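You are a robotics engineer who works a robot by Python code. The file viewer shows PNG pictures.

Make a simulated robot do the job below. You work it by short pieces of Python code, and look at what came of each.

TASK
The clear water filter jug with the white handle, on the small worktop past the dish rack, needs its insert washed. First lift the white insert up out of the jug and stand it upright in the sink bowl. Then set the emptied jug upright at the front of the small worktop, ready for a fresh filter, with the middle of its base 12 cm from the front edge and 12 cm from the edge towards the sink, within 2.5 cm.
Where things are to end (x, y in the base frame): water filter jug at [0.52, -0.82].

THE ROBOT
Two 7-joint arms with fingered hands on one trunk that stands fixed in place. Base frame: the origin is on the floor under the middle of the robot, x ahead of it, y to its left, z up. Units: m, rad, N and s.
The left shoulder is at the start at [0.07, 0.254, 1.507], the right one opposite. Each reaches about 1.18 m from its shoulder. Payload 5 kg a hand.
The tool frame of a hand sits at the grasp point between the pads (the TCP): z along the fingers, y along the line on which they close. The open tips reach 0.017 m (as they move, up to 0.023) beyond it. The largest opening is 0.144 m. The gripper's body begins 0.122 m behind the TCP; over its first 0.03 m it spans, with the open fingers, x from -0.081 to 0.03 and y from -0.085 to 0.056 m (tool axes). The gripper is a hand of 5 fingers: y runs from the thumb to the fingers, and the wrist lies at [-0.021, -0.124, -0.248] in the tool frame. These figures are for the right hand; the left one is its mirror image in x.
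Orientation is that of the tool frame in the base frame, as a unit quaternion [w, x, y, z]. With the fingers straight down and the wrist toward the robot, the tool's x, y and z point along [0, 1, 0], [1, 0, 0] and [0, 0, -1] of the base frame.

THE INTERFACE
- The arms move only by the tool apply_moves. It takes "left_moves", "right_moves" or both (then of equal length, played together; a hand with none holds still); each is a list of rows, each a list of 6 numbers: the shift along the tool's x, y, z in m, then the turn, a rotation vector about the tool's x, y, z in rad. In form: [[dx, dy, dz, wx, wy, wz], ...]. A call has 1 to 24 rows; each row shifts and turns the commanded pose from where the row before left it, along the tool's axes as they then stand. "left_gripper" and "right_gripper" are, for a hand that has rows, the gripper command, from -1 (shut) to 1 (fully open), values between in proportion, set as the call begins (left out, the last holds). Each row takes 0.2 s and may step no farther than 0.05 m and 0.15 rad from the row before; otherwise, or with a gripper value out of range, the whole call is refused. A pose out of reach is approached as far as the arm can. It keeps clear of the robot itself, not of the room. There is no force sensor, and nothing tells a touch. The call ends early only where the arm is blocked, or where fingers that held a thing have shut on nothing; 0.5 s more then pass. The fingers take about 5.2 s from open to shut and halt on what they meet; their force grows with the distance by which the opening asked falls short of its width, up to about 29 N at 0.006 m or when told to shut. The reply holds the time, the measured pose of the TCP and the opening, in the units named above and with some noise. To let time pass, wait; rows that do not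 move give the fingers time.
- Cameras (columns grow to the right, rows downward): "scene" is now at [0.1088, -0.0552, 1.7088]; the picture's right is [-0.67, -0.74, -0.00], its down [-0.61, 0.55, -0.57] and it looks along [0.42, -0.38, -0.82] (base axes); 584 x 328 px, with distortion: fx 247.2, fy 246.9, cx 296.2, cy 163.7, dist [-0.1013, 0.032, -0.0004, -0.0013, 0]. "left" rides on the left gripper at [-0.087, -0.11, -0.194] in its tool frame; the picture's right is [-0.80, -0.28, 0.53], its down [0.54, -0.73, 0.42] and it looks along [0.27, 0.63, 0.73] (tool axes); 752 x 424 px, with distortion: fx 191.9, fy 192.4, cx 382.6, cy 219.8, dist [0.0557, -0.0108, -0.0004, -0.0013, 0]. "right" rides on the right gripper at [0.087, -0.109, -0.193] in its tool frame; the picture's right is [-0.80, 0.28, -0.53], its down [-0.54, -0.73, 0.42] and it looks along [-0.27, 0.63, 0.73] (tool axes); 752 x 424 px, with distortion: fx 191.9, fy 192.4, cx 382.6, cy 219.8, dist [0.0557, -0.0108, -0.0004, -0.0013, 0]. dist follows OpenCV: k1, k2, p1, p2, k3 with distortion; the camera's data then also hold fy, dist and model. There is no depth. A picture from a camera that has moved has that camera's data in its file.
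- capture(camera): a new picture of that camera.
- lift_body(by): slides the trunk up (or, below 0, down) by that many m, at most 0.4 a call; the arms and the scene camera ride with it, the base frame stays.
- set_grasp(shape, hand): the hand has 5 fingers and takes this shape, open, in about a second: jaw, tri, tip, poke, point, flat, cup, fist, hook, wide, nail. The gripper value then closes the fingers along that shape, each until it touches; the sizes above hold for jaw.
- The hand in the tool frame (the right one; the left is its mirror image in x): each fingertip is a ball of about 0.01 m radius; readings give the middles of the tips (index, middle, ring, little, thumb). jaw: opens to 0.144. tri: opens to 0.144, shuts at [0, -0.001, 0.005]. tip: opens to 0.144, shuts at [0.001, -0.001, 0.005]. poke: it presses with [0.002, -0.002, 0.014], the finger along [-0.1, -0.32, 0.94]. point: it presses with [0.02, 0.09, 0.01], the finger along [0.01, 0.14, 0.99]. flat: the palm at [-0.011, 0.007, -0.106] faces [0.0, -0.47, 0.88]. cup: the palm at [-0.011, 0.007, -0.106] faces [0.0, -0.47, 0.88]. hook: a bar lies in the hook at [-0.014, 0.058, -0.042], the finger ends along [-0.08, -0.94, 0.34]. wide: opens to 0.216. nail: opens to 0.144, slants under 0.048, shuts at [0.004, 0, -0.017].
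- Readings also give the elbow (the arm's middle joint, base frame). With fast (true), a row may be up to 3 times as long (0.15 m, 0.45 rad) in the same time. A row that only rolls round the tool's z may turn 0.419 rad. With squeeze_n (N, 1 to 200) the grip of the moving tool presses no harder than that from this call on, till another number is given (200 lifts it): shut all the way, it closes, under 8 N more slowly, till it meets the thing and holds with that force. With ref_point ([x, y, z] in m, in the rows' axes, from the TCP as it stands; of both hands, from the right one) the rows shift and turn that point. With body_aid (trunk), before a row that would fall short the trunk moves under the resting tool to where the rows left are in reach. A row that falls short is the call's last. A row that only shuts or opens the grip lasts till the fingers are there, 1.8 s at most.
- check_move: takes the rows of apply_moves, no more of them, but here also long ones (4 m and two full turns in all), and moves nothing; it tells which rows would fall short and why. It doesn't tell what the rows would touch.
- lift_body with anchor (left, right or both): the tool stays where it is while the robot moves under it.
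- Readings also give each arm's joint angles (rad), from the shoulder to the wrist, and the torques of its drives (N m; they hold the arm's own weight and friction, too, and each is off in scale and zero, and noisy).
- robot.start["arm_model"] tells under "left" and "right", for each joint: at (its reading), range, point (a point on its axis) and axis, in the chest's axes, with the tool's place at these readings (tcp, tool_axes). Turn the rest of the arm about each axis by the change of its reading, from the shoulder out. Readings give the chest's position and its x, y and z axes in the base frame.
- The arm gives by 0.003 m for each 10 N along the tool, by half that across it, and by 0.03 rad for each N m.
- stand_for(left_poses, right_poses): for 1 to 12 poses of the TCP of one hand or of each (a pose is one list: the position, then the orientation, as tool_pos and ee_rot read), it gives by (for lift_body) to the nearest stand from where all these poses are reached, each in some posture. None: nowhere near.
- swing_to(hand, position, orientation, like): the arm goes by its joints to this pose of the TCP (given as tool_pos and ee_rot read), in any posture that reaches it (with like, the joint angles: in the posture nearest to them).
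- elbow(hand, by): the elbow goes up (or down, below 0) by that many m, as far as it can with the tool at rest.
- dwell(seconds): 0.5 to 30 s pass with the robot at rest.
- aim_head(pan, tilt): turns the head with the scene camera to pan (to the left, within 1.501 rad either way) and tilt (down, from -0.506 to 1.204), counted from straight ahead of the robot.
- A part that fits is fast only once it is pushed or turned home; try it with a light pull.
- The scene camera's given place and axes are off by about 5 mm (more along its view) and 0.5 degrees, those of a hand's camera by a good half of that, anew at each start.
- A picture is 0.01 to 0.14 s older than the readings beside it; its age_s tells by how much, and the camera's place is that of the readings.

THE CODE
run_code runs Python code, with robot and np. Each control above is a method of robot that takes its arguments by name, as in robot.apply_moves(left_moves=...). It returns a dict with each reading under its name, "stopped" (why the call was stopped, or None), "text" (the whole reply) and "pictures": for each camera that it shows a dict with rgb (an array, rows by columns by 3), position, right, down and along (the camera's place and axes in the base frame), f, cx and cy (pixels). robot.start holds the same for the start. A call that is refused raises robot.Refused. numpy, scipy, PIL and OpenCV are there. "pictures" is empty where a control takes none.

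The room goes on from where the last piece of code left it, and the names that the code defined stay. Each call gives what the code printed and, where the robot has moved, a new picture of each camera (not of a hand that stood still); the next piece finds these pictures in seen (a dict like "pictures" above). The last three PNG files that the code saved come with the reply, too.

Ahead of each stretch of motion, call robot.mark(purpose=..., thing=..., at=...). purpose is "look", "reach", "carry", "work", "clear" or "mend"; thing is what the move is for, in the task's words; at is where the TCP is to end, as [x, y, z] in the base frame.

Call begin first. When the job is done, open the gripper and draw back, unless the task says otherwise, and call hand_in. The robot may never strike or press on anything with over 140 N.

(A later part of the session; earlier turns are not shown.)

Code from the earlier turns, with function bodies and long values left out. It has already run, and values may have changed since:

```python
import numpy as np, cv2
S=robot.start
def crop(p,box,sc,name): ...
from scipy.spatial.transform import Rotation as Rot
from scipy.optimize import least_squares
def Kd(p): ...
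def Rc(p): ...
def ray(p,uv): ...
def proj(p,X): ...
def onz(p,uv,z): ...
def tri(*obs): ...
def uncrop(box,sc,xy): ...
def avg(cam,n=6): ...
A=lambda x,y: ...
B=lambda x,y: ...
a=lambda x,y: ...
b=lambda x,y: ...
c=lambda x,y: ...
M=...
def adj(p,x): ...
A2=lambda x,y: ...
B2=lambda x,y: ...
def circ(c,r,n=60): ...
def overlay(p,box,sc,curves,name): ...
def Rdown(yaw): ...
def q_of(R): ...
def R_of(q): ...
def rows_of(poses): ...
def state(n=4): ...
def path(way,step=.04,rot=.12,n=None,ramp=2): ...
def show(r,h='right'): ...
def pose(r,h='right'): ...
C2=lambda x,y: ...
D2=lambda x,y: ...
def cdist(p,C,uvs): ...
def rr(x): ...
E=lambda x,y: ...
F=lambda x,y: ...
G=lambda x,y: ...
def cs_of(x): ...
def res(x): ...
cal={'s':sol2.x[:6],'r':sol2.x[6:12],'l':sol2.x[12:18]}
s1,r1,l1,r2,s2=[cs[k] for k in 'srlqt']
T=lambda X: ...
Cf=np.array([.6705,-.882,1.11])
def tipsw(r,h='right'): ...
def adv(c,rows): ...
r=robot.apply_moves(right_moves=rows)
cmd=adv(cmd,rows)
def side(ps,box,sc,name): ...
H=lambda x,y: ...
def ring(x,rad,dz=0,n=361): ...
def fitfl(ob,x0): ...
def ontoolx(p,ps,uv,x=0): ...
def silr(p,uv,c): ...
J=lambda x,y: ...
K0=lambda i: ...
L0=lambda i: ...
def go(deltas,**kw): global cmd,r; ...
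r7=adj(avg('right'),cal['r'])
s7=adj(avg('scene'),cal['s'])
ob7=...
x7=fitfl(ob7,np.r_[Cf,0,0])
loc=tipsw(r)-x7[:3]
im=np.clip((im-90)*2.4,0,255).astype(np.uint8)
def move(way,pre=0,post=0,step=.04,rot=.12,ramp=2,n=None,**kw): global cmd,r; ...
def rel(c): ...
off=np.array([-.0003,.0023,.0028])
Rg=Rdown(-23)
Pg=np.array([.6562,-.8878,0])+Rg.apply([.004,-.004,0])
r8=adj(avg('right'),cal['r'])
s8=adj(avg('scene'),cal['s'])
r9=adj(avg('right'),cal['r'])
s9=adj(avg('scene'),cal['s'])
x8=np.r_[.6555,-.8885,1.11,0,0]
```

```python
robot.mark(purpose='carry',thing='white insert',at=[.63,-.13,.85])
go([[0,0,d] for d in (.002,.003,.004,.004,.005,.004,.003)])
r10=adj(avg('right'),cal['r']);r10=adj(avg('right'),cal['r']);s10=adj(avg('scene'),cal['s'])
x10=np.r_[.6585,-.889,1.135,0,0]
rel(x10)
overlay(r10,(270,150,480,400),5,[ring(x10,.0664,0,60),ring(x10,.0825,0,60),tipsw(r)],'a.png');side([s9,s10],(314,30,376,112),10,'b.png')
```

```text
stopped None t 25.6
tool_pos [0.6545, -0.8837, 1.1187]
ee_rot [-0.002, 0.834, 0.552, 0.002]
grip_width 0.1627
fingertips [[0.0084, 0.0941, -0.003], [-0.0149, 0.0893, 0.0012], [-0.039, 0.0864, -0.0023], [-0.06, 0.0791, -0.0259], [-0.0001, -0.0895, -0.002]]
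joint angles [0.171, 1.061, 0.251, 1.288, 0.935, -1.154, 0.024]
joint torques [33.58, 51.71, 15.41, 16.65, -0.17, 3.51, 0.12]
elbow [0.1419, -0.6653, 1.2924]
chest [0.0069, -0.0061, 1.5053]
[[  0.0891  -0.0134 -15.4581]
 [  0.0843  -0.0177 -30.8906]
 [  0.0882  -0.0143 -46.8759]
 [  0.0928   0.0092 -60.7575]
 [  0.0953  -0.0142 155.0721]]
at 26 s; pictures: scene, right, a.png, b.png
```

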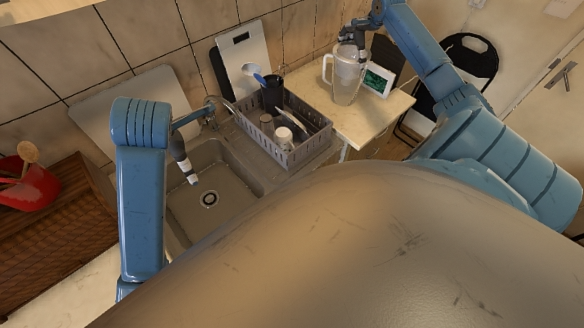

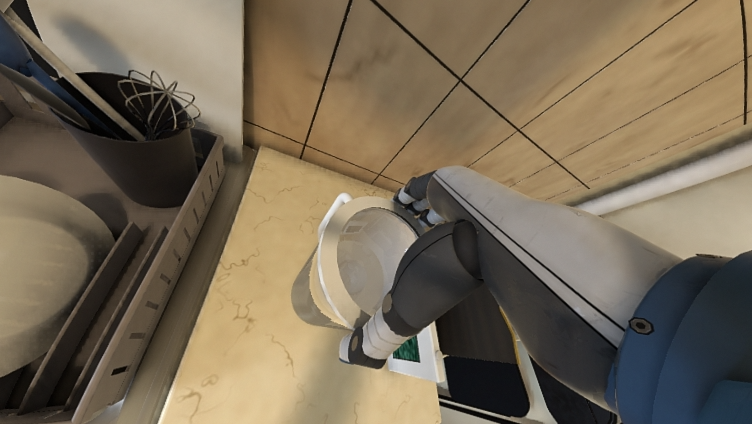

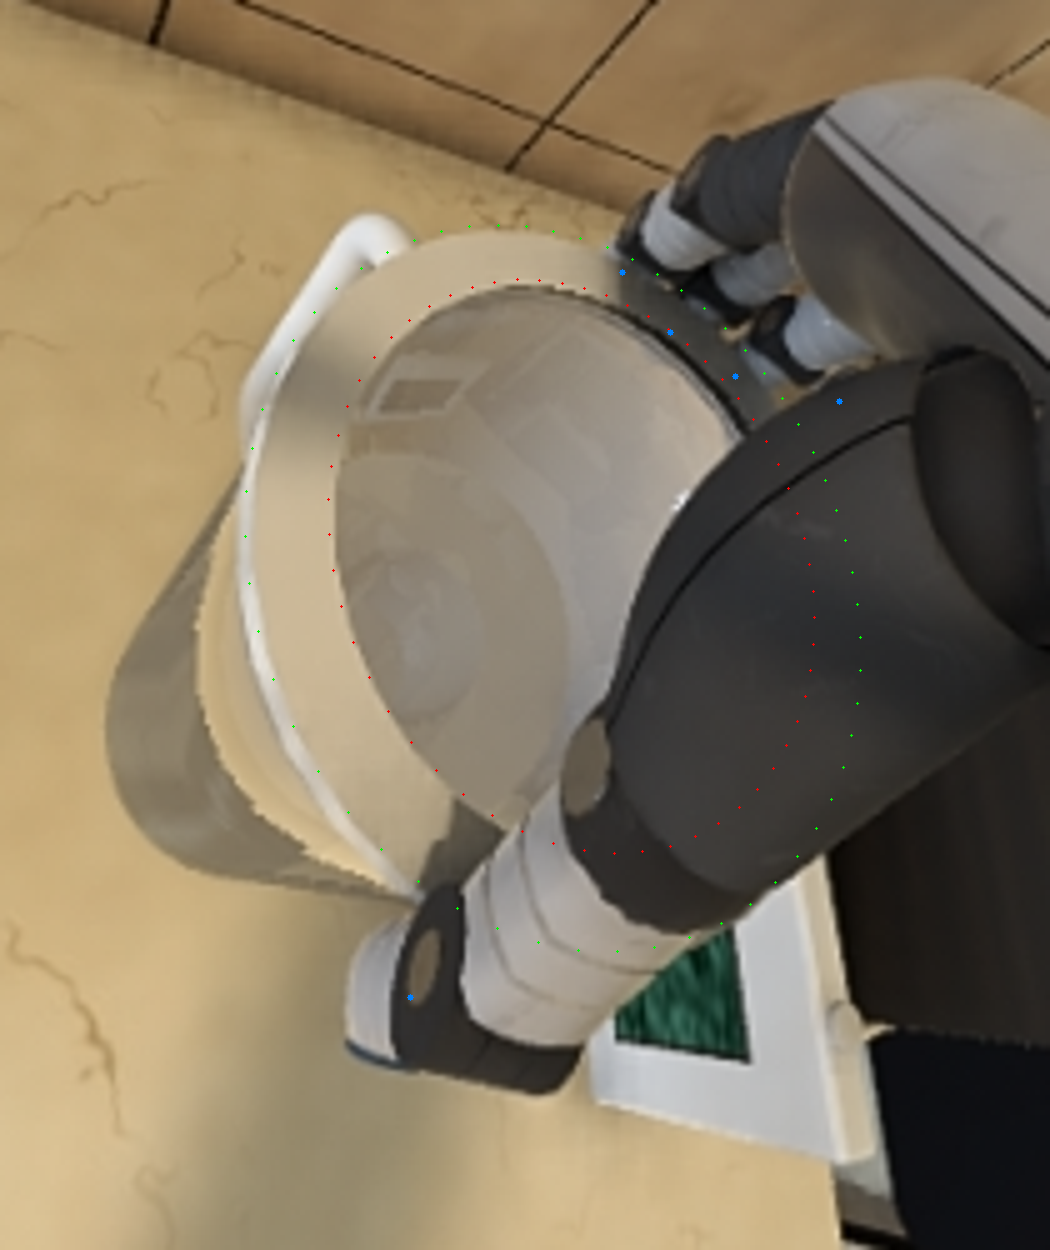

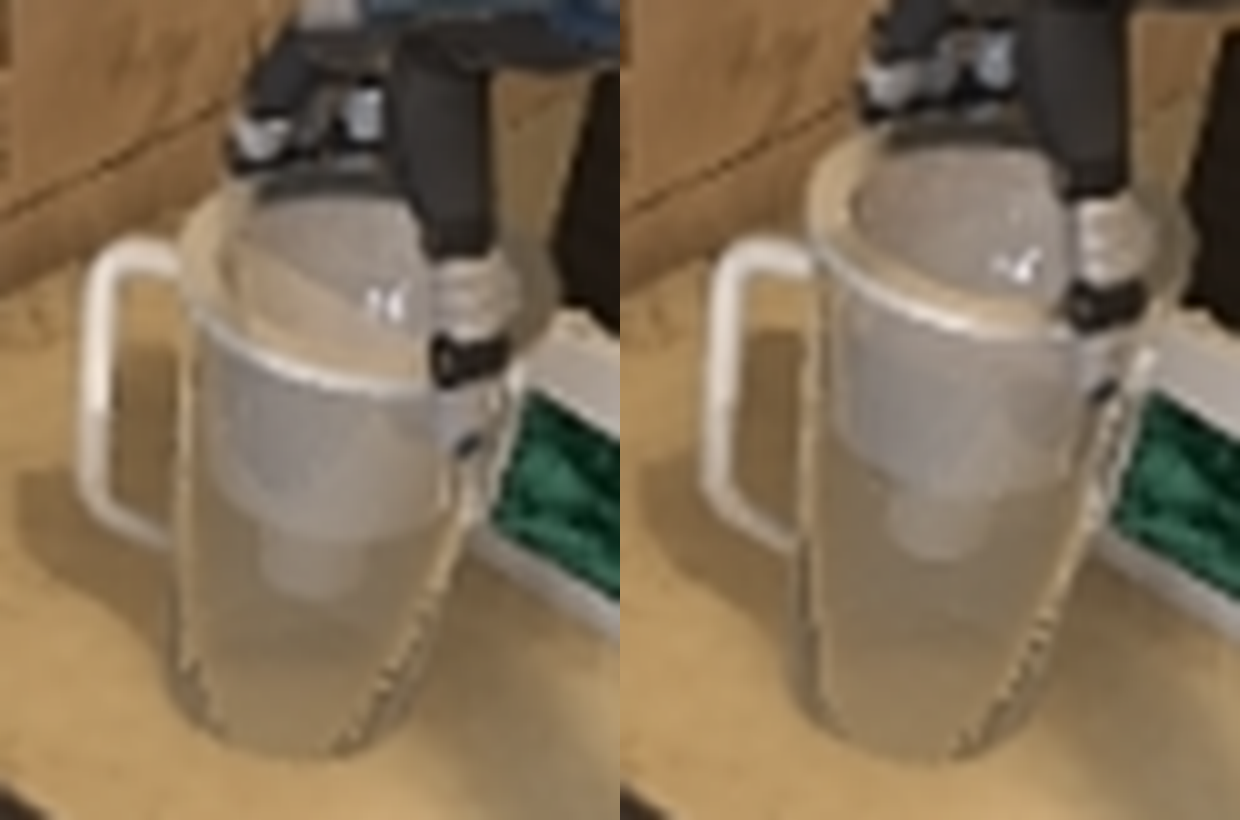

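```python
print('breadbox foot',onz(l1,(256,356),.875),'front edge',onz(s1,(0,320),.875),onz(s1,(112,243),.875))
for z in(1.05,1.15,1.25): print('spoon',onz(s1,(28,148),z),'bowl',onz(s1,(40,205),z))
L0p=pose(S,'left')
lw=[L0p,([.46,.33,1.17],Rdown(0))]
print(robot.check_move(left_moves=rows_of(path(lw)))['text'])
up=cmd[0]+[.001,-.0005,0];up[2]=1.285
way=[cmd,(up,Rg),([.62,-.70,1.29],Rdown(-10)),([.61,-.42,1.27],Rdown(15)),([.62,-.15,1.12],Rdown(35)),([.63,-.12,.95],Rdown(40)),([.63,-.12,.84],Rdown(40))]
print(robot.check_move(right_moves=rows_of(way))['text'])
```

```text
breadbox foot [0.7096 0.6486 0.875 ] front edge [0.7039 0.5838 0.875 ] [0.7111 0.2539 0.875 ]
spoon [1.145  0.3038 1.05  ] bowl [0.8559 0.3198 1.05  ]
spoon [0.9873 0.2488 1.15  ] bowl [0.7421 0.2624 1.15  ]
spoon [0.8295 0.1938 1.25  ] bowl [0.6283 0.2049 1.25  ]
left hand would fall short: row 8, 9, 10, 11, 12, 13 (row 8: the arm would meet the robot's body; short by 0.034 m and 0.0 rad; the last pose is in reach with the trunk moved by 0.15 m; with body_aid the robot looks for a place from which the rows are in reach)
left fingertips at the last pose, as now bent (base frame): [[0.54, 0.322, 1.165], [0.541, 0.347, 1.164], [0.542, 0.37, 1.17], [0.539, 0.392, 1.196], [0.376, 0.331, 1.167]]
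every row is in reach
right fingertips at the last pose, as now bent (base frame): [[0.695, -0.051, 0.846], [0.706, -0.072, 0.841], [0.719, -0.092, 0.845], [0.727, -0.113, 0.869], [0.56, -0.175, 0.845]]
at 26 s; pictures: scene
```

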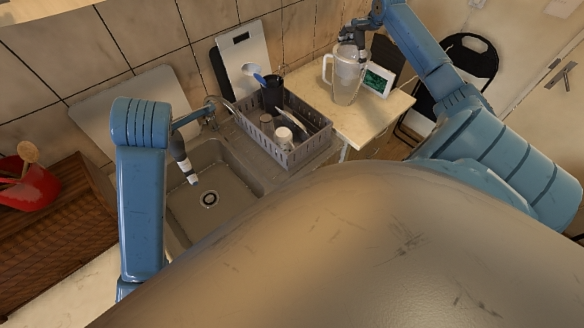

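```python
for P,yaw,pit in [([.54,.27,1.15],0,0),([.53,.28,1.15],-10,-10),([.52,.30,1.15],0,-15),([.5,.3,1.1],0,0)]:
    Rl=Rot.from_euler('y',pit,degrees=True)*Rdown(yaw)
    print(P,yaw,pit,robot.check_move(left_moves=rows_of(path([L0p,(P,Rl)])))['text'][:200])
```

```text
[0.54, 0.27, 1.15] 0 0 every row is in reach
left fingertips at the last pose, as now bent (base frame): [[0.62, 0.262, 1.146], [0.621, 0.287, 1.145], [0.622, 0.31, 1.15], [0.619, 0.332, 1.176], [0.456, 0.271, 1.147]]
[0.53, 0.28, 1.15] -10 -10 left hand would fall short: row 9, 10, 11, 12 (row 9: joint 4 at its end (1 is at the shoulder); short by 0.022 m and 0.017 rad; the last pose is in reach with the trunk moved by 0.05 m; with body_aid
[0.52, 0.3, 1.15] 0 -15 left hand would fall short: row 8, 9, 10, 11, 12 (row 8: joint 4 at its end (1 is at the shoulder); short by 0.031 m and 0.017 rad; the last pose is in reach with the trunk moved by 0.1 m; with body_a
[0.5, 0.3, 1.1] 0 0 every row is in reach
left fingertips at the last pose, as now bent (base frame): [[0.58, 0.292, 1.096], [0.581, 0.317, 1.095], [0.582, 0.34, 1.101], [0.579, 0.362, 1.127], [0.416, 0.301, 1.097]]
at 26 s; pictures: scene
```

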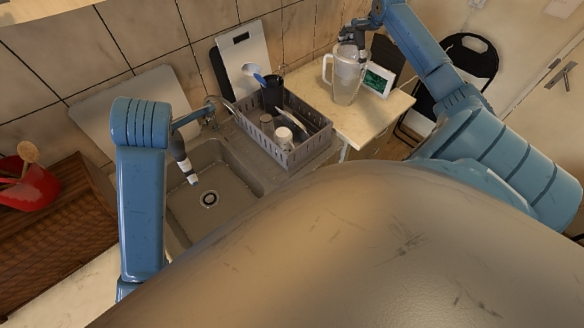

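```python
lrows=rows_of(path([L0p,([.52,.29,1.11],Rdown(0))],n=13))
rrows=rows_of(path([cmd,(up,cmd[1])],n=13))
ck=robot.check_move(left_moves=lrows,right_moves=rrows)['text'];print(ck[:100]);assert 'every row' in ck
r=robot.apply_moves(left_moves=lrows,right_moves=rrows);cmd=adv(cmd,rrows);show(r);show(r,'left')
r11=adj(avg('right'),cal['r']);s11=adj(avg('scene'),cal['s']);l11=adj(avg('left'),cal['l'])
x11=np.r_[pose(r)[0]+[.004,-.0053,.0153],0,0]
cv=[ring(x11,.0664,0,60),ring(x11,.0825,0,60),ring(x11,.056,-.1,60),ring(x11,.026,-.15,60)]
overlay(r11,(270,150,480,400),5,cv,'a.png');overlay(s11,(305,0,405,115),9,cv,'b.png')
```

```text
every row is in reach
left fingertips at the last pose, as now bent (base frame): [[0.6, 0.282, 1.10
stopped None t 29.3
tool_pos [0.6564, -0.8831, 1.2869]
ee_rot [-0.002, 0.834, 0.552, 0.002]
grip_width 0.163
fingertips [[0.0091, 0.0939, -0.0032], [-0.0149, 0.0893, 0.0012], [-0.039, 0.0864, -0.0023], [-0.0594, 0.0797, -0.0257], [0.0008, -0.0888, -0.0016]]
joint angles [0.386, 1.201, 0.19, 1.318, 1.004, -1.37, 0.059]
joint torques [35.42, 51.26, 15.02, 14.08, -0.4, 3.52, 0.14]
elbow [0.1636, -0.6939, 1.3682]
chest [0.0057, -0.0031, 1.5061]
stopped None t 29.3
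tool_pos [0.5195, 0.2919, 1.1101]
ee_rot [-0.001, 0.707, 0.707, 0.0]
grip_width 0.1434
fingertips [[-0.0091, 0.0814, 0.0048], [0.0159, 0.0821, 0.0057], [0.0396, 0.0836, 0.0006], [0.0612, 0.0798, -0.0259], [-0.0001, -0.0841, 0.0023]]
joint angles [-0.031, 0.646, -0.099, 2.487, 0.417, -1.655, 0.555]
joint torques [14.12, 14.19, 14.05, 15.25, -1.13, 1.96, -0.21]
elbow [0.0916, 0.5325, 1.1296]
chest [0.0057, -0.0031, 1.5061]
at 29 s; pictures: scene, right, left, a.png, b.png
```

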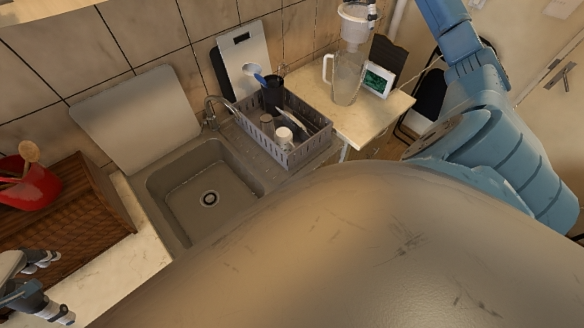

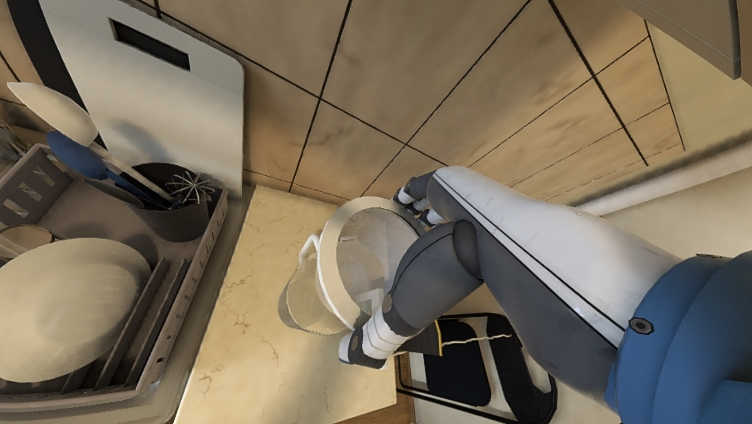

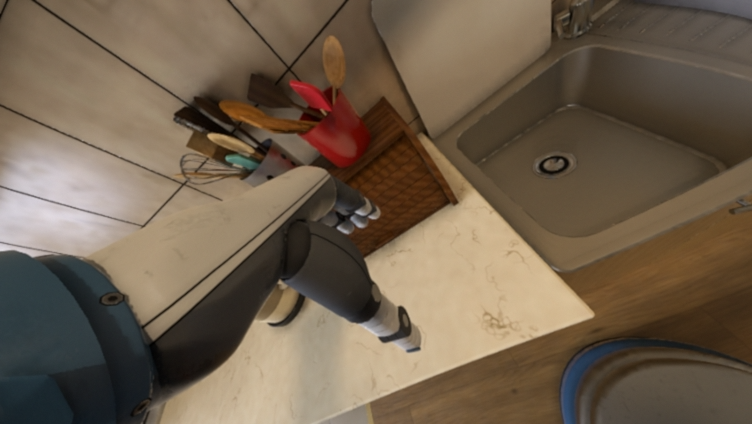

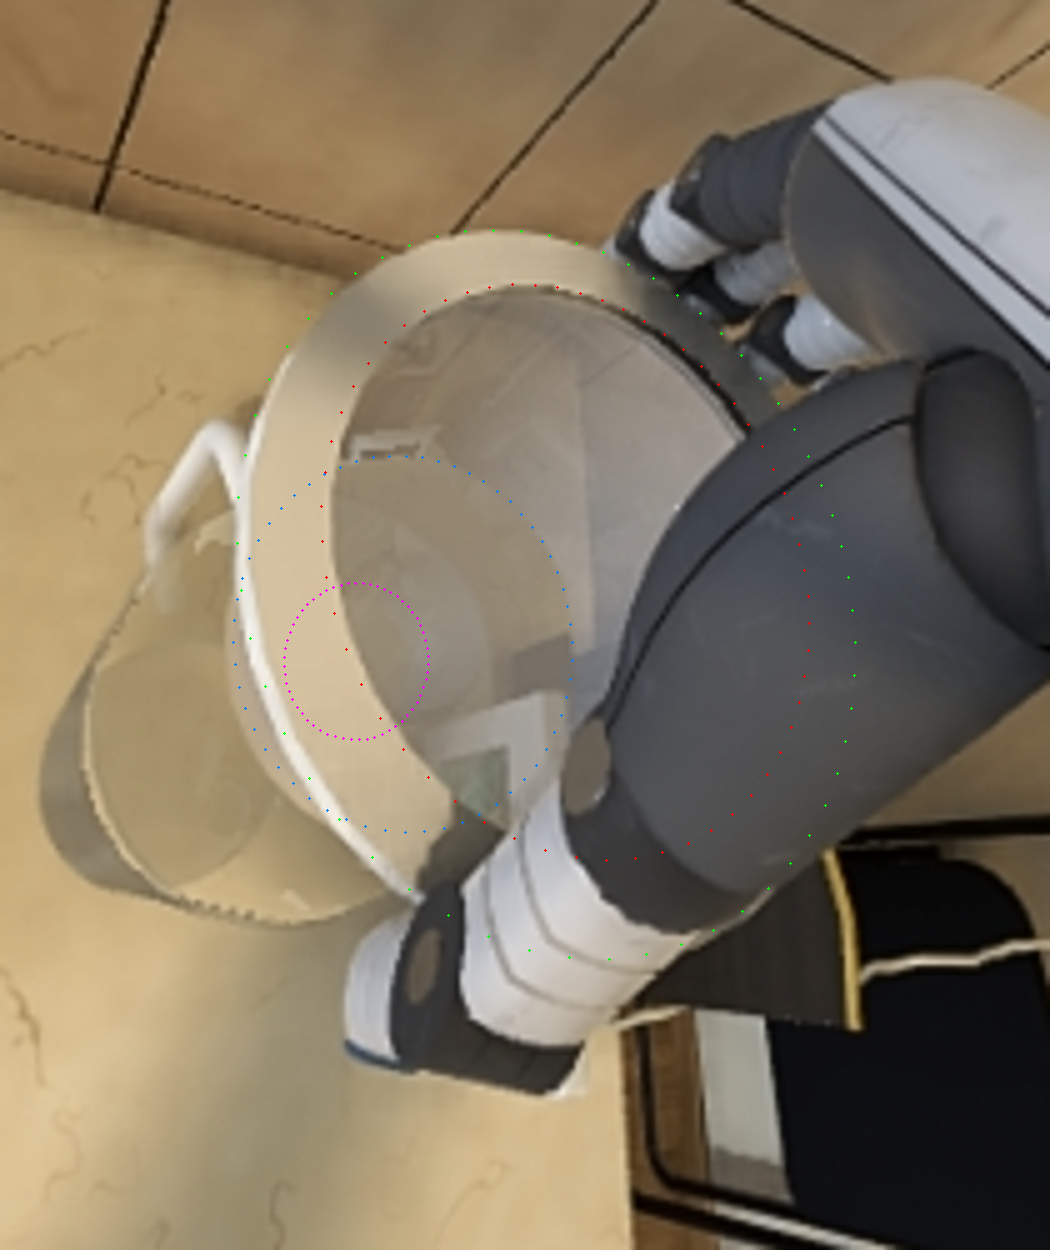

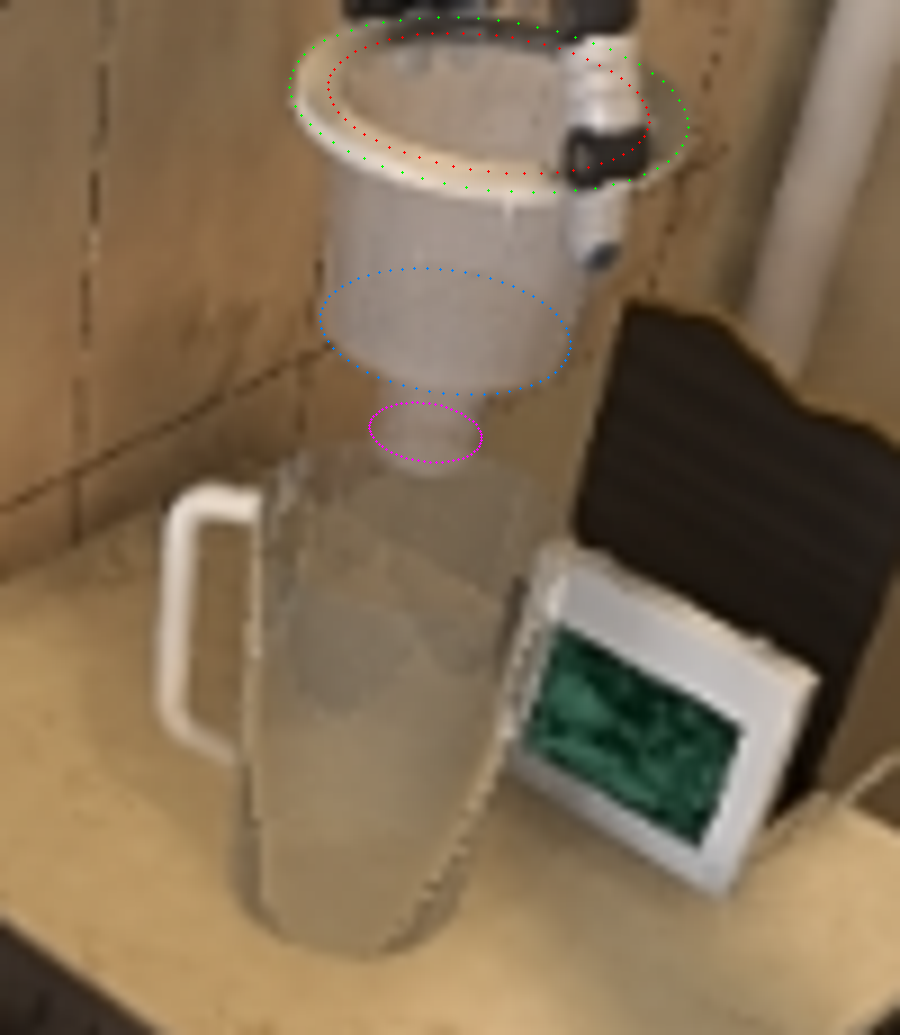

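```python
for uv in [(738,78),(620,2)]:
    o,v=ray(r11,uv);print('cab',o+v*(1.0-o[0])/v[0],o+v*(.7-o[0])/v[0])
way=[([.61,-.72,1.283],Rdown(-10)),([.60,-.44,1.26],Rdown(13)),([.62,-.19,1.16],Rdown(30)),([.63,-.12,1.02],Rdown(35)),([.63,-.12,.895],Rdown(35))]
pp=path([cmd]+way,n=24,ramp=2);rows=rows_of(pp);print(np.linalg.norm(np.array(rows)[:,:3],axis=1).max())
ck=robot.check_move(right_moves=rows)['text'];print(ck[:100]);assert 'every row' in ck
print(np.array([p for p,R in pp]))
```

```text
cab [ 1.     -1.52    1.6829] [ 0.7    -0.9619  1.5353]
cab [ 1.     -1.1442  1.5811] [ 0.7    -0.8631  1.5085]
0.049914140069840025
every row is in reach
right fingertips at the last pose, as now bent (base frame): [[0.699, -0.056, 
[[ 0.6554 -0.8864  1.285 ]
 [ 0.65   -0.8718  1.285 ]
 [ 0.6395 -0.8427  1.2848]
 [ 0.6251 -0.7987  1.2843]
 [ 0.6144 -0.7545  1.2836]
 [ 0.6093 -0.7098  1.2828]
 [ 0.6066 -0.6645  1.2811]
 [ 0.6043 -0.6185  1.2785]
 [ 0.6024 -0.5724  1.275 ]
 [ 0.6011 -0.5264  1.2706]
 [ 0.6002 -0.4811  1.2654]
 [ 0.6    -0.4367  1.2595]
 [ 0.6012 -0.3909  1.2508]
 [ 0.6042 -0.3435  1.238 ]
 [ 0.6082 -0.2968  1.2216]
 [ 0.6127 -0.2533  1.2021]
 [ 0.617  -0.2155  1.18  ]
 [ 0.6205 -0.1855  1.1556]
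 [ 0.6243 -0.1576  1.1211]
 [ 0.6278 -0.1337  1.0775]
 [ 0.6299 -0.1207  1.0316]
 [ 0.63   -0.12    0.9877]
 [ 0.63   -0.12    0.9422]
 [ 0.63   -0.12    0.9109]
 [ 0.63   -0.12    0.895 ]]
at 29 s; pictures: scene
```

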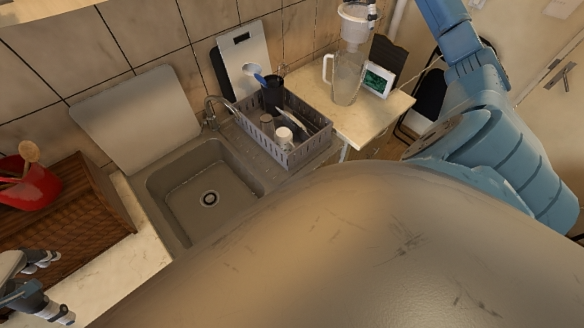

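```python
robot.mark(purpose='carry',thing='white insert',at=[.63,-.12,.847])
r=robot.apply_moves(right_moves=rows);cmd=adv(cmd,rows);show(r)
r12=adj(avg('right'),cal['r']);s12=adj(avg('scene'),cal['s']);l12=adj(avg('left'),cal['l'])
P,R=pose(r);x12=np.r_[P+R.apply([-.0045,.005,-.015]),0,0];print(x12)
cv=[ring(x12,.0664,0,60),ring(x12,.0825,0,60),ring(x12,.056,-.1,60),ring(x12,.025,-.156,60)]
overlay(r12,(270,150,480,400),5,cv,'a.png');overlay(s12,(140,130,290,260),7,cv,'b.png');overlay(l12,(500,20,720,220),5,cv,'c.png')
```

```text
stopped None t 35.2
tool_pos [0.6268, -0.1186, 0.8968]
ee_rot [-0.001, 0.46, 0.888, -0.002]
grip_width 0.1631
fingertips [[0.0087, 0.0927, -0.003], [-0.0149, 0.0893, 0.0012], [-0.039, 0.0864, -0.0023], [-0.0611, 0.0799, -0.0263], [0.0008, -0.0888, -0.0016]]
joint angles [0.274, 0.569, -0.696, 1.878, 0.517, -1.058, 0.157]
joint torques [38.26, 10.22, 11.32, 22.9, -0.65, 3.64, 0.19]
elbow [0.2093, -0.4867, 1.1224]
chest [0.0053, 0.0007, 1.5058]
[ 0.6335 -0.1194  0.9118  0.      0.    ]
at 35 s; pictures: scene, right, a.png, b.png, c.png
```

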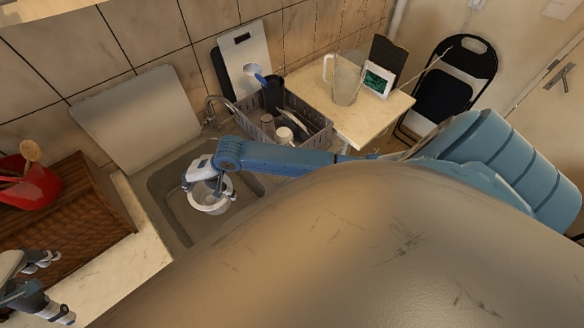

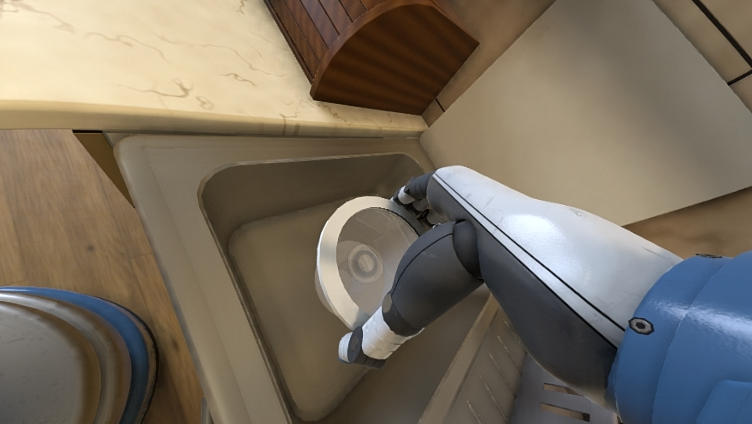

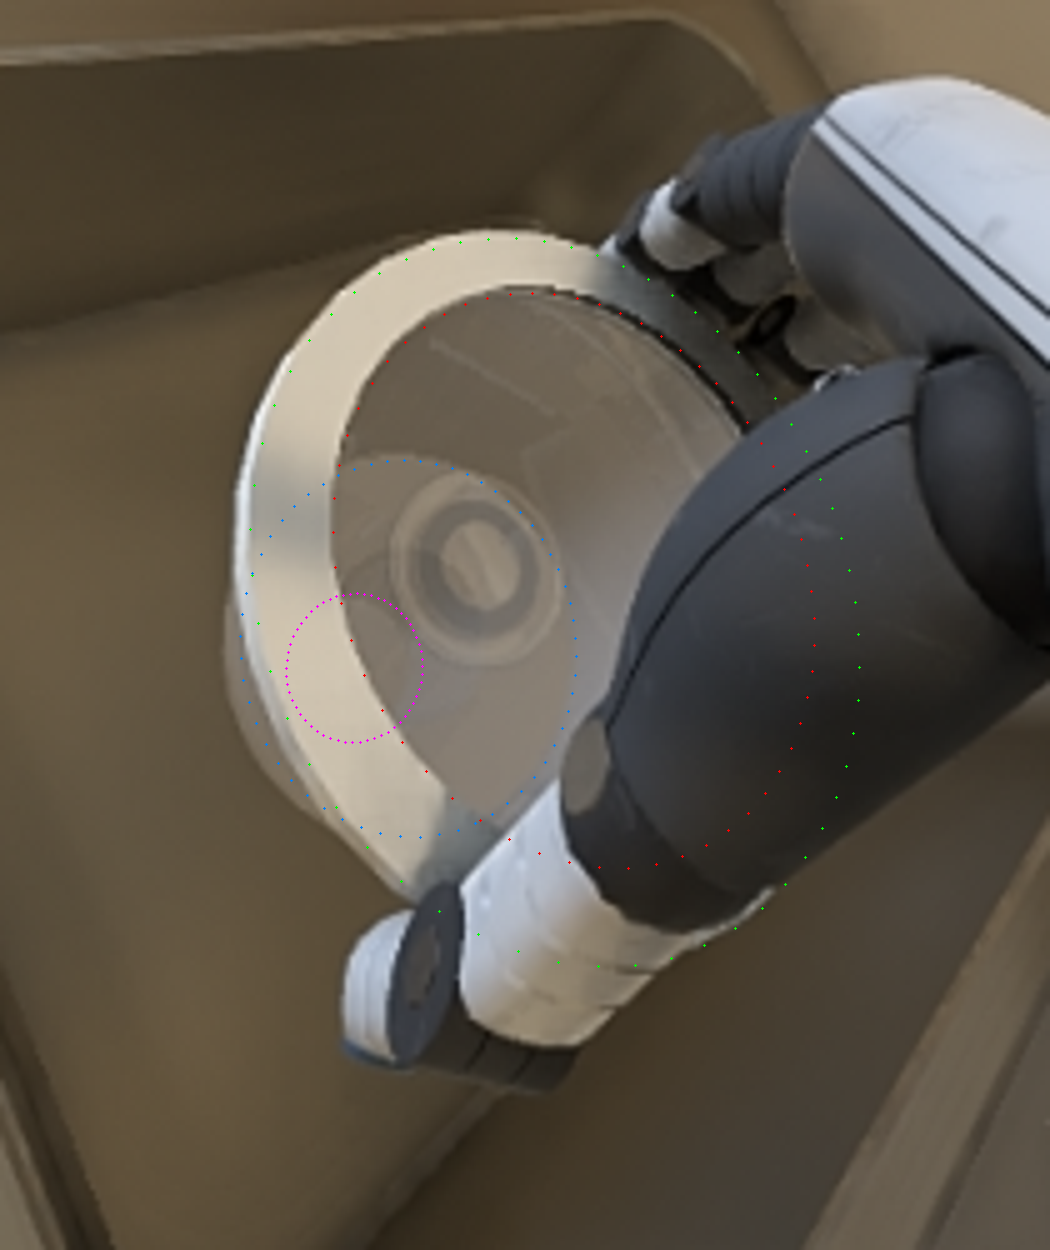

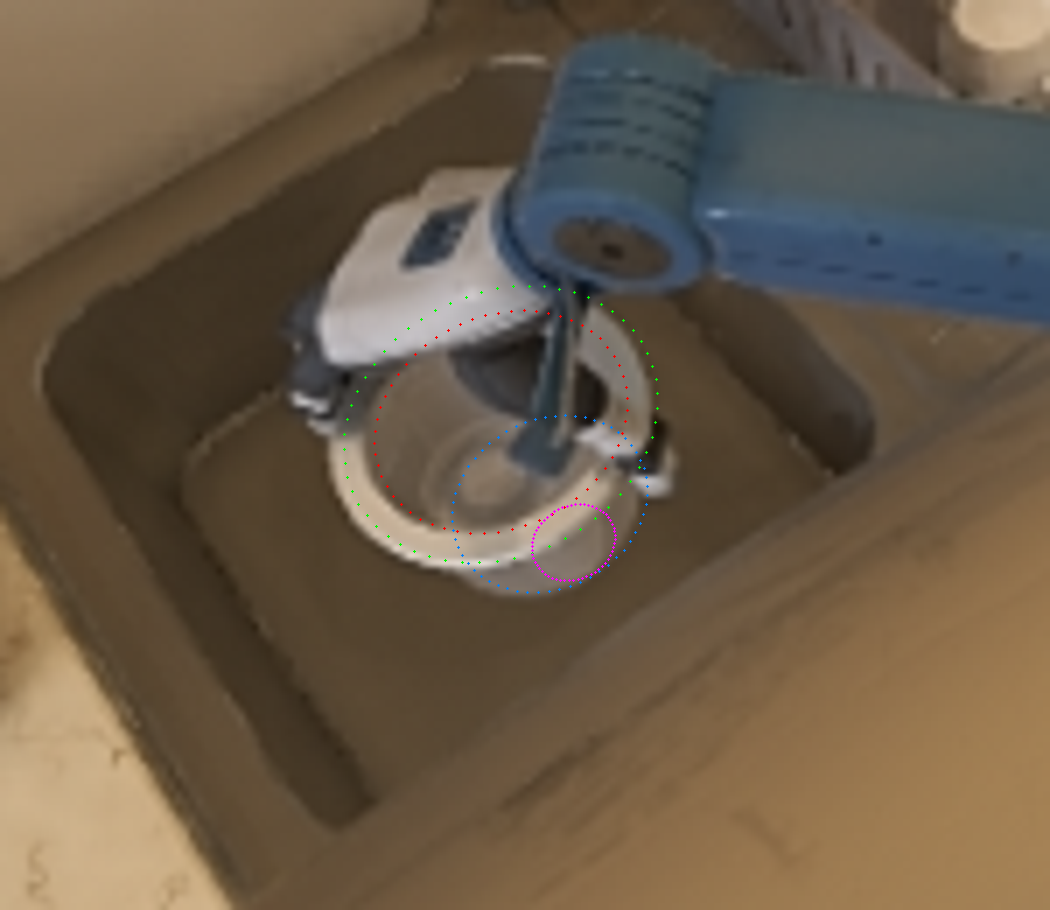

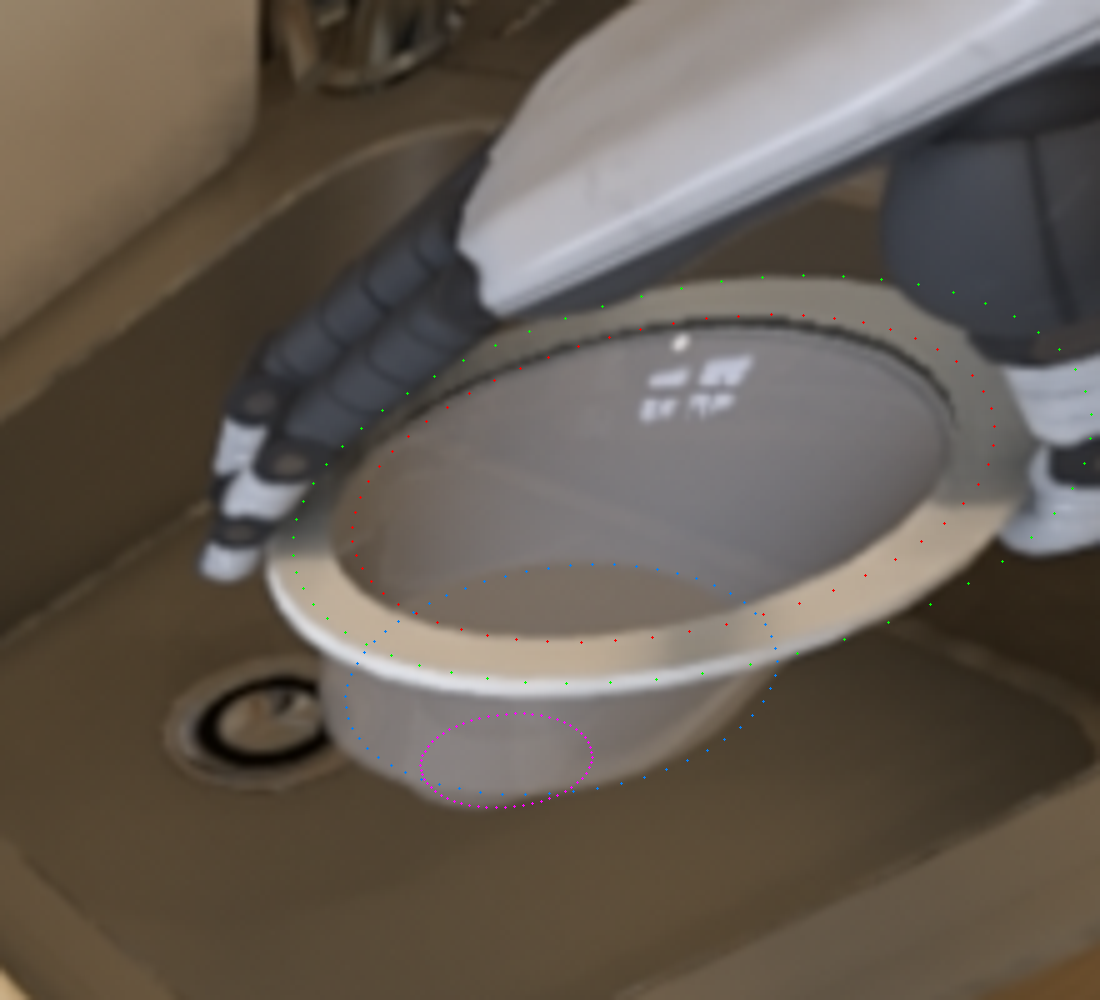

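```python
dr=[(r12,H(476,567)),(r1,b(222,349)),(l1,c(304,779)),(s1,M['drain']['s']),(l12,uncrop((500,20),5,(272,720)))]
print(tri(*dr[:2]),tri(*dr[:4]),tri(*dr),tri(dr[2],dr[4]))
ob12=[(r12,'in',[H(*q) for q in [(329,520),(338,445),(365,378),(410,326),(470,293),(530,284),(590,295),(660,330),(720,390),(338,610),(365,690),(410,755)]]),
(r12,'ot',[H(*q) for q in [(298,345),(350,283),(420,242),(500,229),(580,242),(252,500),(256,600),(283,700),(330,795),(385,868),(735,922),(772,892)]])]
x12=fitfl(ob12,x12);print(R.inv().apply(x12[:3]-P))
# insert length from the scene pictures: lowest edge of the foot against the flange
def footfit(p,flange,foot):
    f=least_squares(lambda x:np.concatenate([cdist(p,ring(np.r_[x[:3],0,0],.0825,0),flange[0]),cdist(p,ring(np.r_[x[:3],0,0],.0825,-.006),flange[1]),cdist(p,ring(np.r_[x[:3],0,0],x[4],-x[3]),foot),(x[:3]-c0)/.003]),np.r_[c0,.155,.025]);print(f.x,np.std(f.fun))
c0=x11[:3];footfit(s11,([D2(*q) for q in [(293,90),(320,42),(660,72),(688,120)]],[D2(*q) for q in [(320,140),(400,180),(520,204),(650,185)]]),[D2(*q) for q in [(378,440),(398,464),(432,473),(465,467),(482,445)]])
c0=x7[:3];Q=lambda x,y:uncrop((314,30),10,(x,y));footfit(s8,([Q(*q) for q in [(180,255),(215,197),(520,222),(558,290)]],[Q(*q) for q in [(220,338),(300,384),(400,403)]]),[Q(*q) for q in [(262,565),(280,592),(312,602),(345,594),(362,572)]])
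```

```text
(array([ 0.7253, -0.1126,  0.7113]), [0.0032, 0.0032]) (array([ 0.7308, -0.1099,  0.7072]), [0.0059, 0.0018, 0.0019, 0.0028]) (array([ 0.7323, -0.1095,  0.7062]), [0.0067, 0.0015, 0.0009, 0.002, 0.0031]) (array([ 0.7344, -0.1096,  0.7063]), [0.0012, 0.0012])
fit [ 0.6322 -0.1181  0.9135  0.0241  0.0217] 0.45644050175010903
[-0.0027  0.0046 -0.0167]
[ 0.6596 -0.8897  1.3033  0.1566  0.0249] 0.27332014728305426
[ 0.6556 -0.8867  1.1101  0.1582  0.0239] 0.2560771911301147
at 35 s; pictures: none, as the robot has not moved
```

```python
go([[0,0,-d] for d in (.007,.012,.012,.009,.005,.004,.002,.0015)])
r13=adj(avg('right'),cal['r']);l13=adj(avg('left'),cal['l'])
side([r12,r13],(305,185,435,375),6,'a.png');crop(l13,(500,60,720,220),6,'b.png')
```

```text
stopped None t 37.1
tool_pos [0.6263, -0.1174, 0.847]
ee_rot [-0.001, 0.46, 0.888, -0.002]
grip_width 0.1633
fingertips [[0.0093, 0.0941, -0.0033], [-0.0164, 0.0894, 0.0014], [-0.039, 0.0864, -0.0023], [-0.0611, 0.0799, -0.0263], [0.0008, -0.0888, -0.0016]]
joint angles [0.246, 0.545, -0.716, 1.782, 0.492, -0.96, 0.127]
joint torques [36.21, 9.28, 10.52, 21.36, -0.91, 3.13, 0.12]
elbow [0.1973, -0.4774, 1.112]
chest [0.0049, 0.0008, 1.5059]
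at 37 s; pictures: scene, right, a.png, b.png
```

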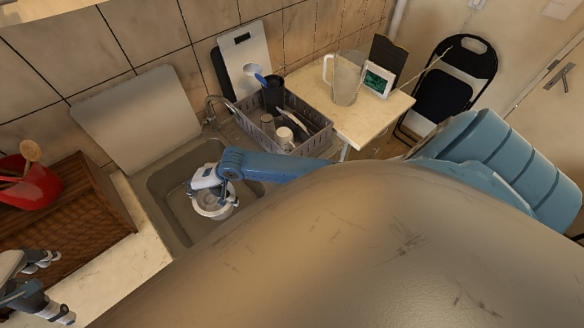

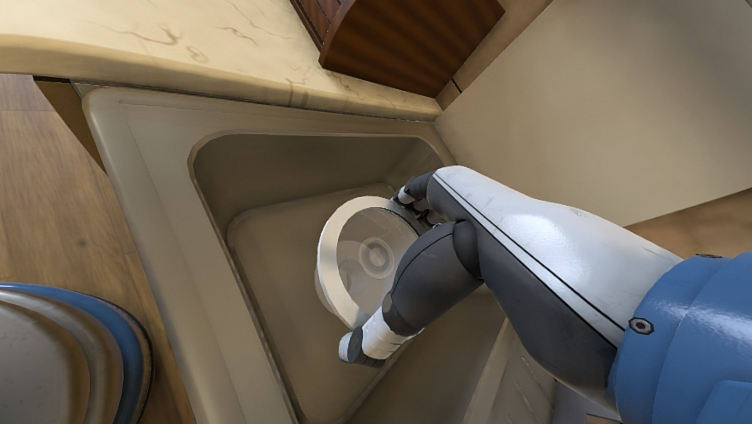

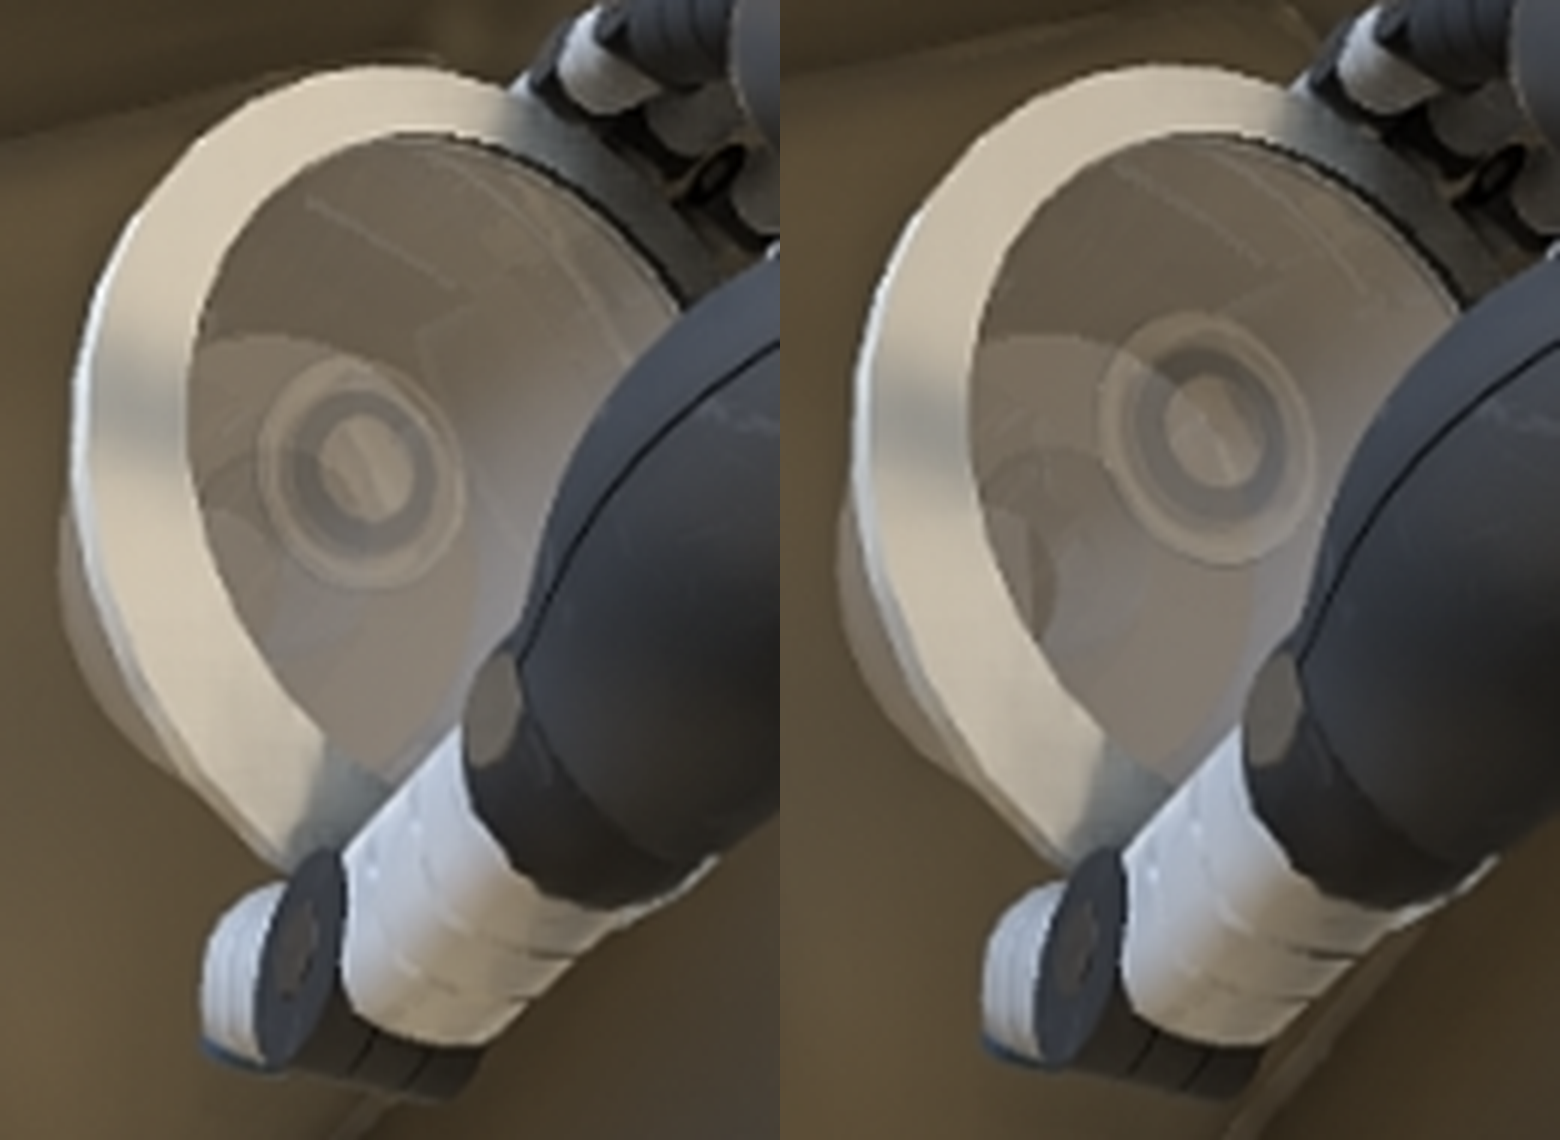

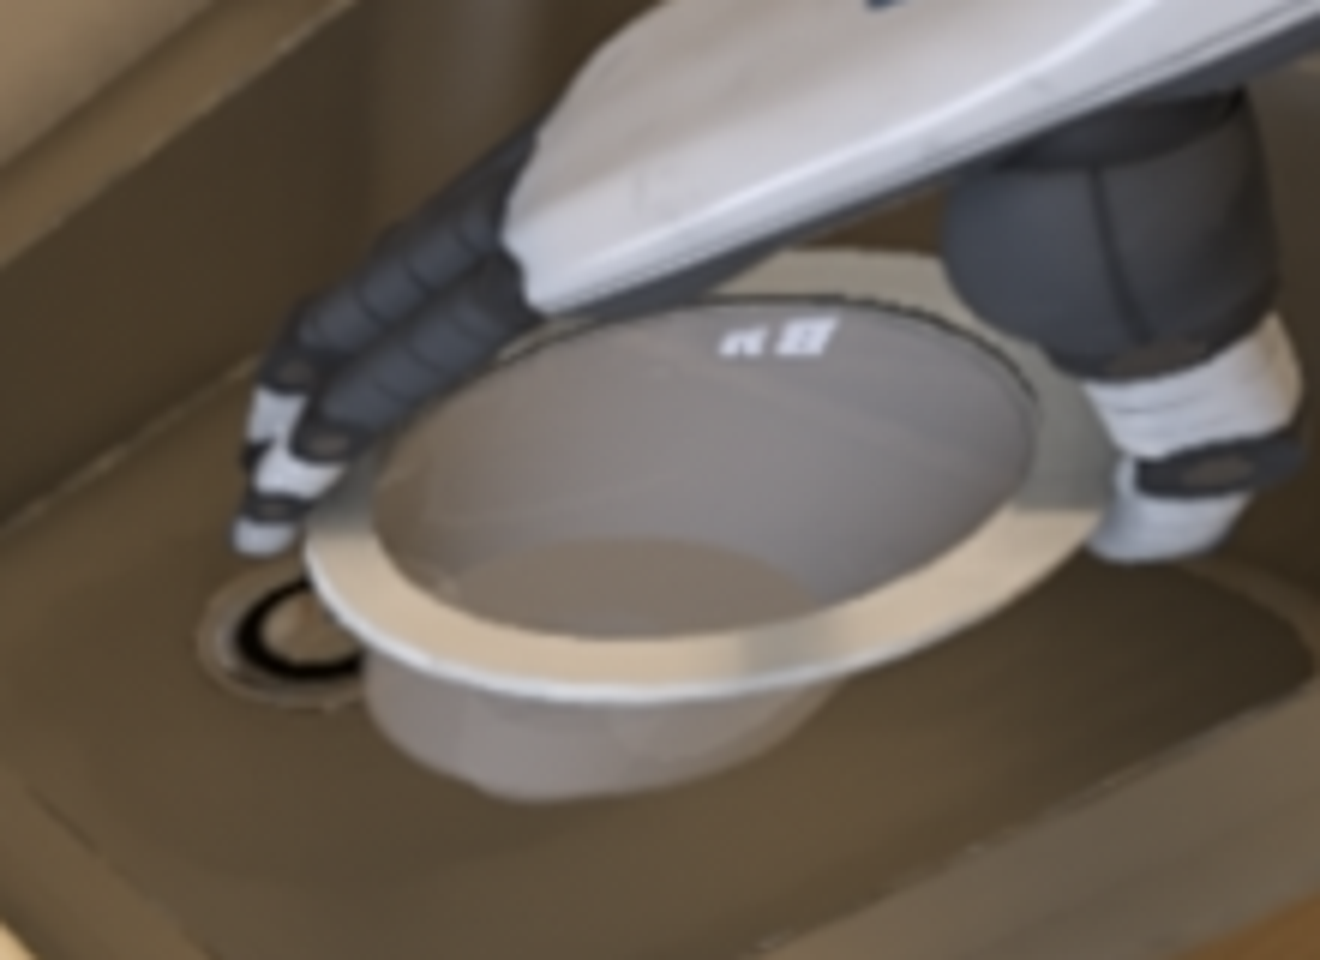

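```python
r13=adj(avg('right',10),cal['r'])
print(r13['position']-r12['position'], r13['along']-r12['along'])
print(tri((r13,uncrop((305,185),6,(1210-780,434))),dr[1],dr[2],dr[3]))
d=np.clip((r13['rgb'].astype(float)-70)*4,0,255).astype(np.uint8);d0=np.clip((r12['rgb'].astype(float)-70)*4,0,255).astype(np.uint8)
side([{'rgb':d0},{'rgb':d}],(325,235,395,315),10,'a.png')
```

```text
[-0.0008  0.0009 -0.0511] [0.0012 0.0001 0.0011]
(array([ 0.7316, -0.1096,  0.706 ]), [0.0057, 0.0021, 0.0016, 0.0026])
at 37 s; pictures: a.png
```

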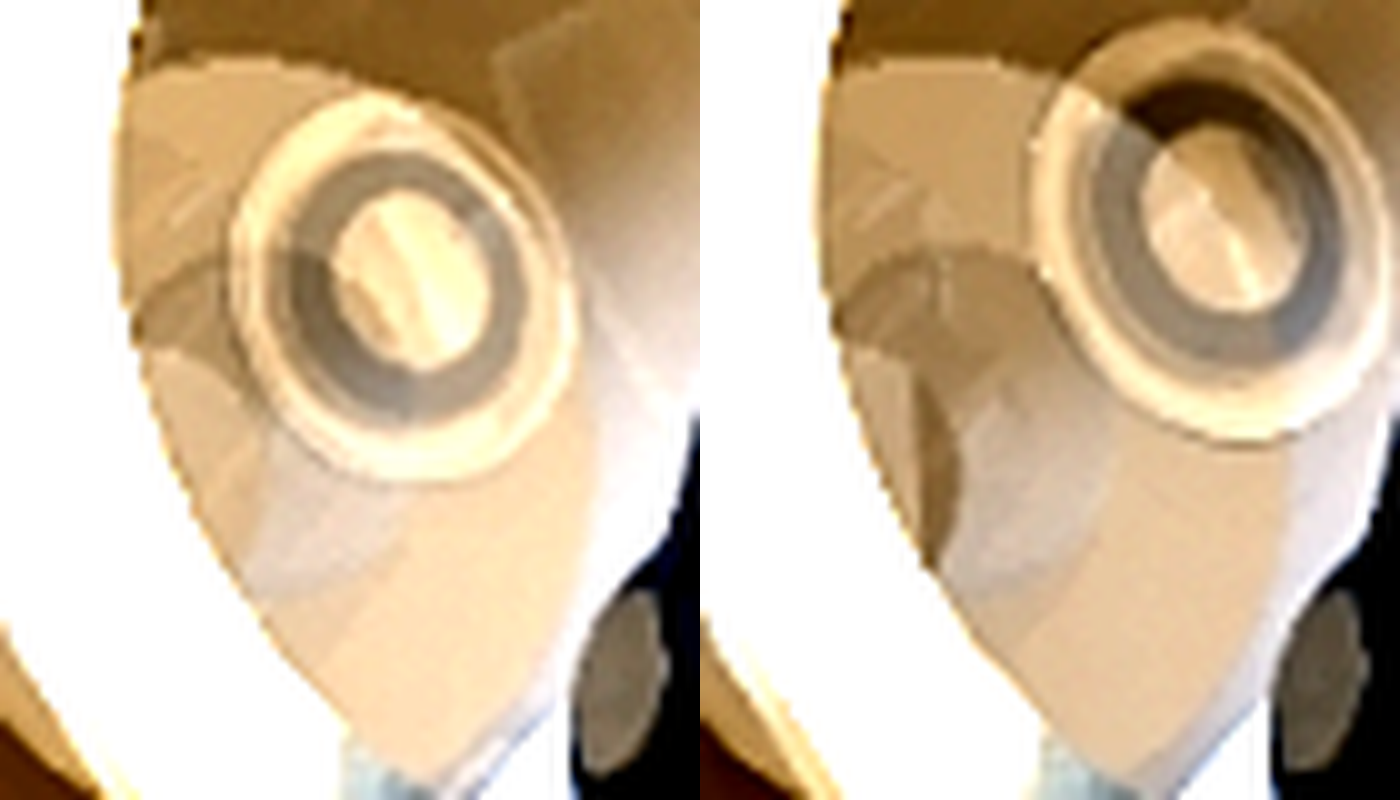

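```python
robot.mark(purpose='clear',thing='white insert',at=[.63,-.12,.98])
go([[0,0,0]],right_gripper=.85)
r14=adj(avg('right'),cal['r']);l14=adj(avg('left'),cal['l'])
crop(r14,(270,150,480,420),4,'a.png');crop(l14,(500,60,752,220),5,'b.png')
```

```text
stopped None t 38.8
tool_pos [0.6266, -0.117, 0.8459]
ee_rot [0.0, 0.46, 0.888, -0.003]
grip_width 0.1993
fingertips [[0.0087, 0.1092, -0.0163], [-0.0156, 0.11, -0.0148], [-0.038, 0.1109, -0.0205], [-0.0616, 0.1025, -0.0449], [0.0005, -0.1109, -0.0168]]
joint angles [0.246, 0.545, -0.716, 1.78, 0.49, -0.958, 0.126]
joint torques [36.02, 8.87, 10.34, 22.83, -0.66, 3.21, 0.18]
elbow [0.1973, -0.4774, 1.112]
chest [0.0051, 0.0008, 1.5058]
at 39 s; pictures: scene, right, a.png, b.png
```

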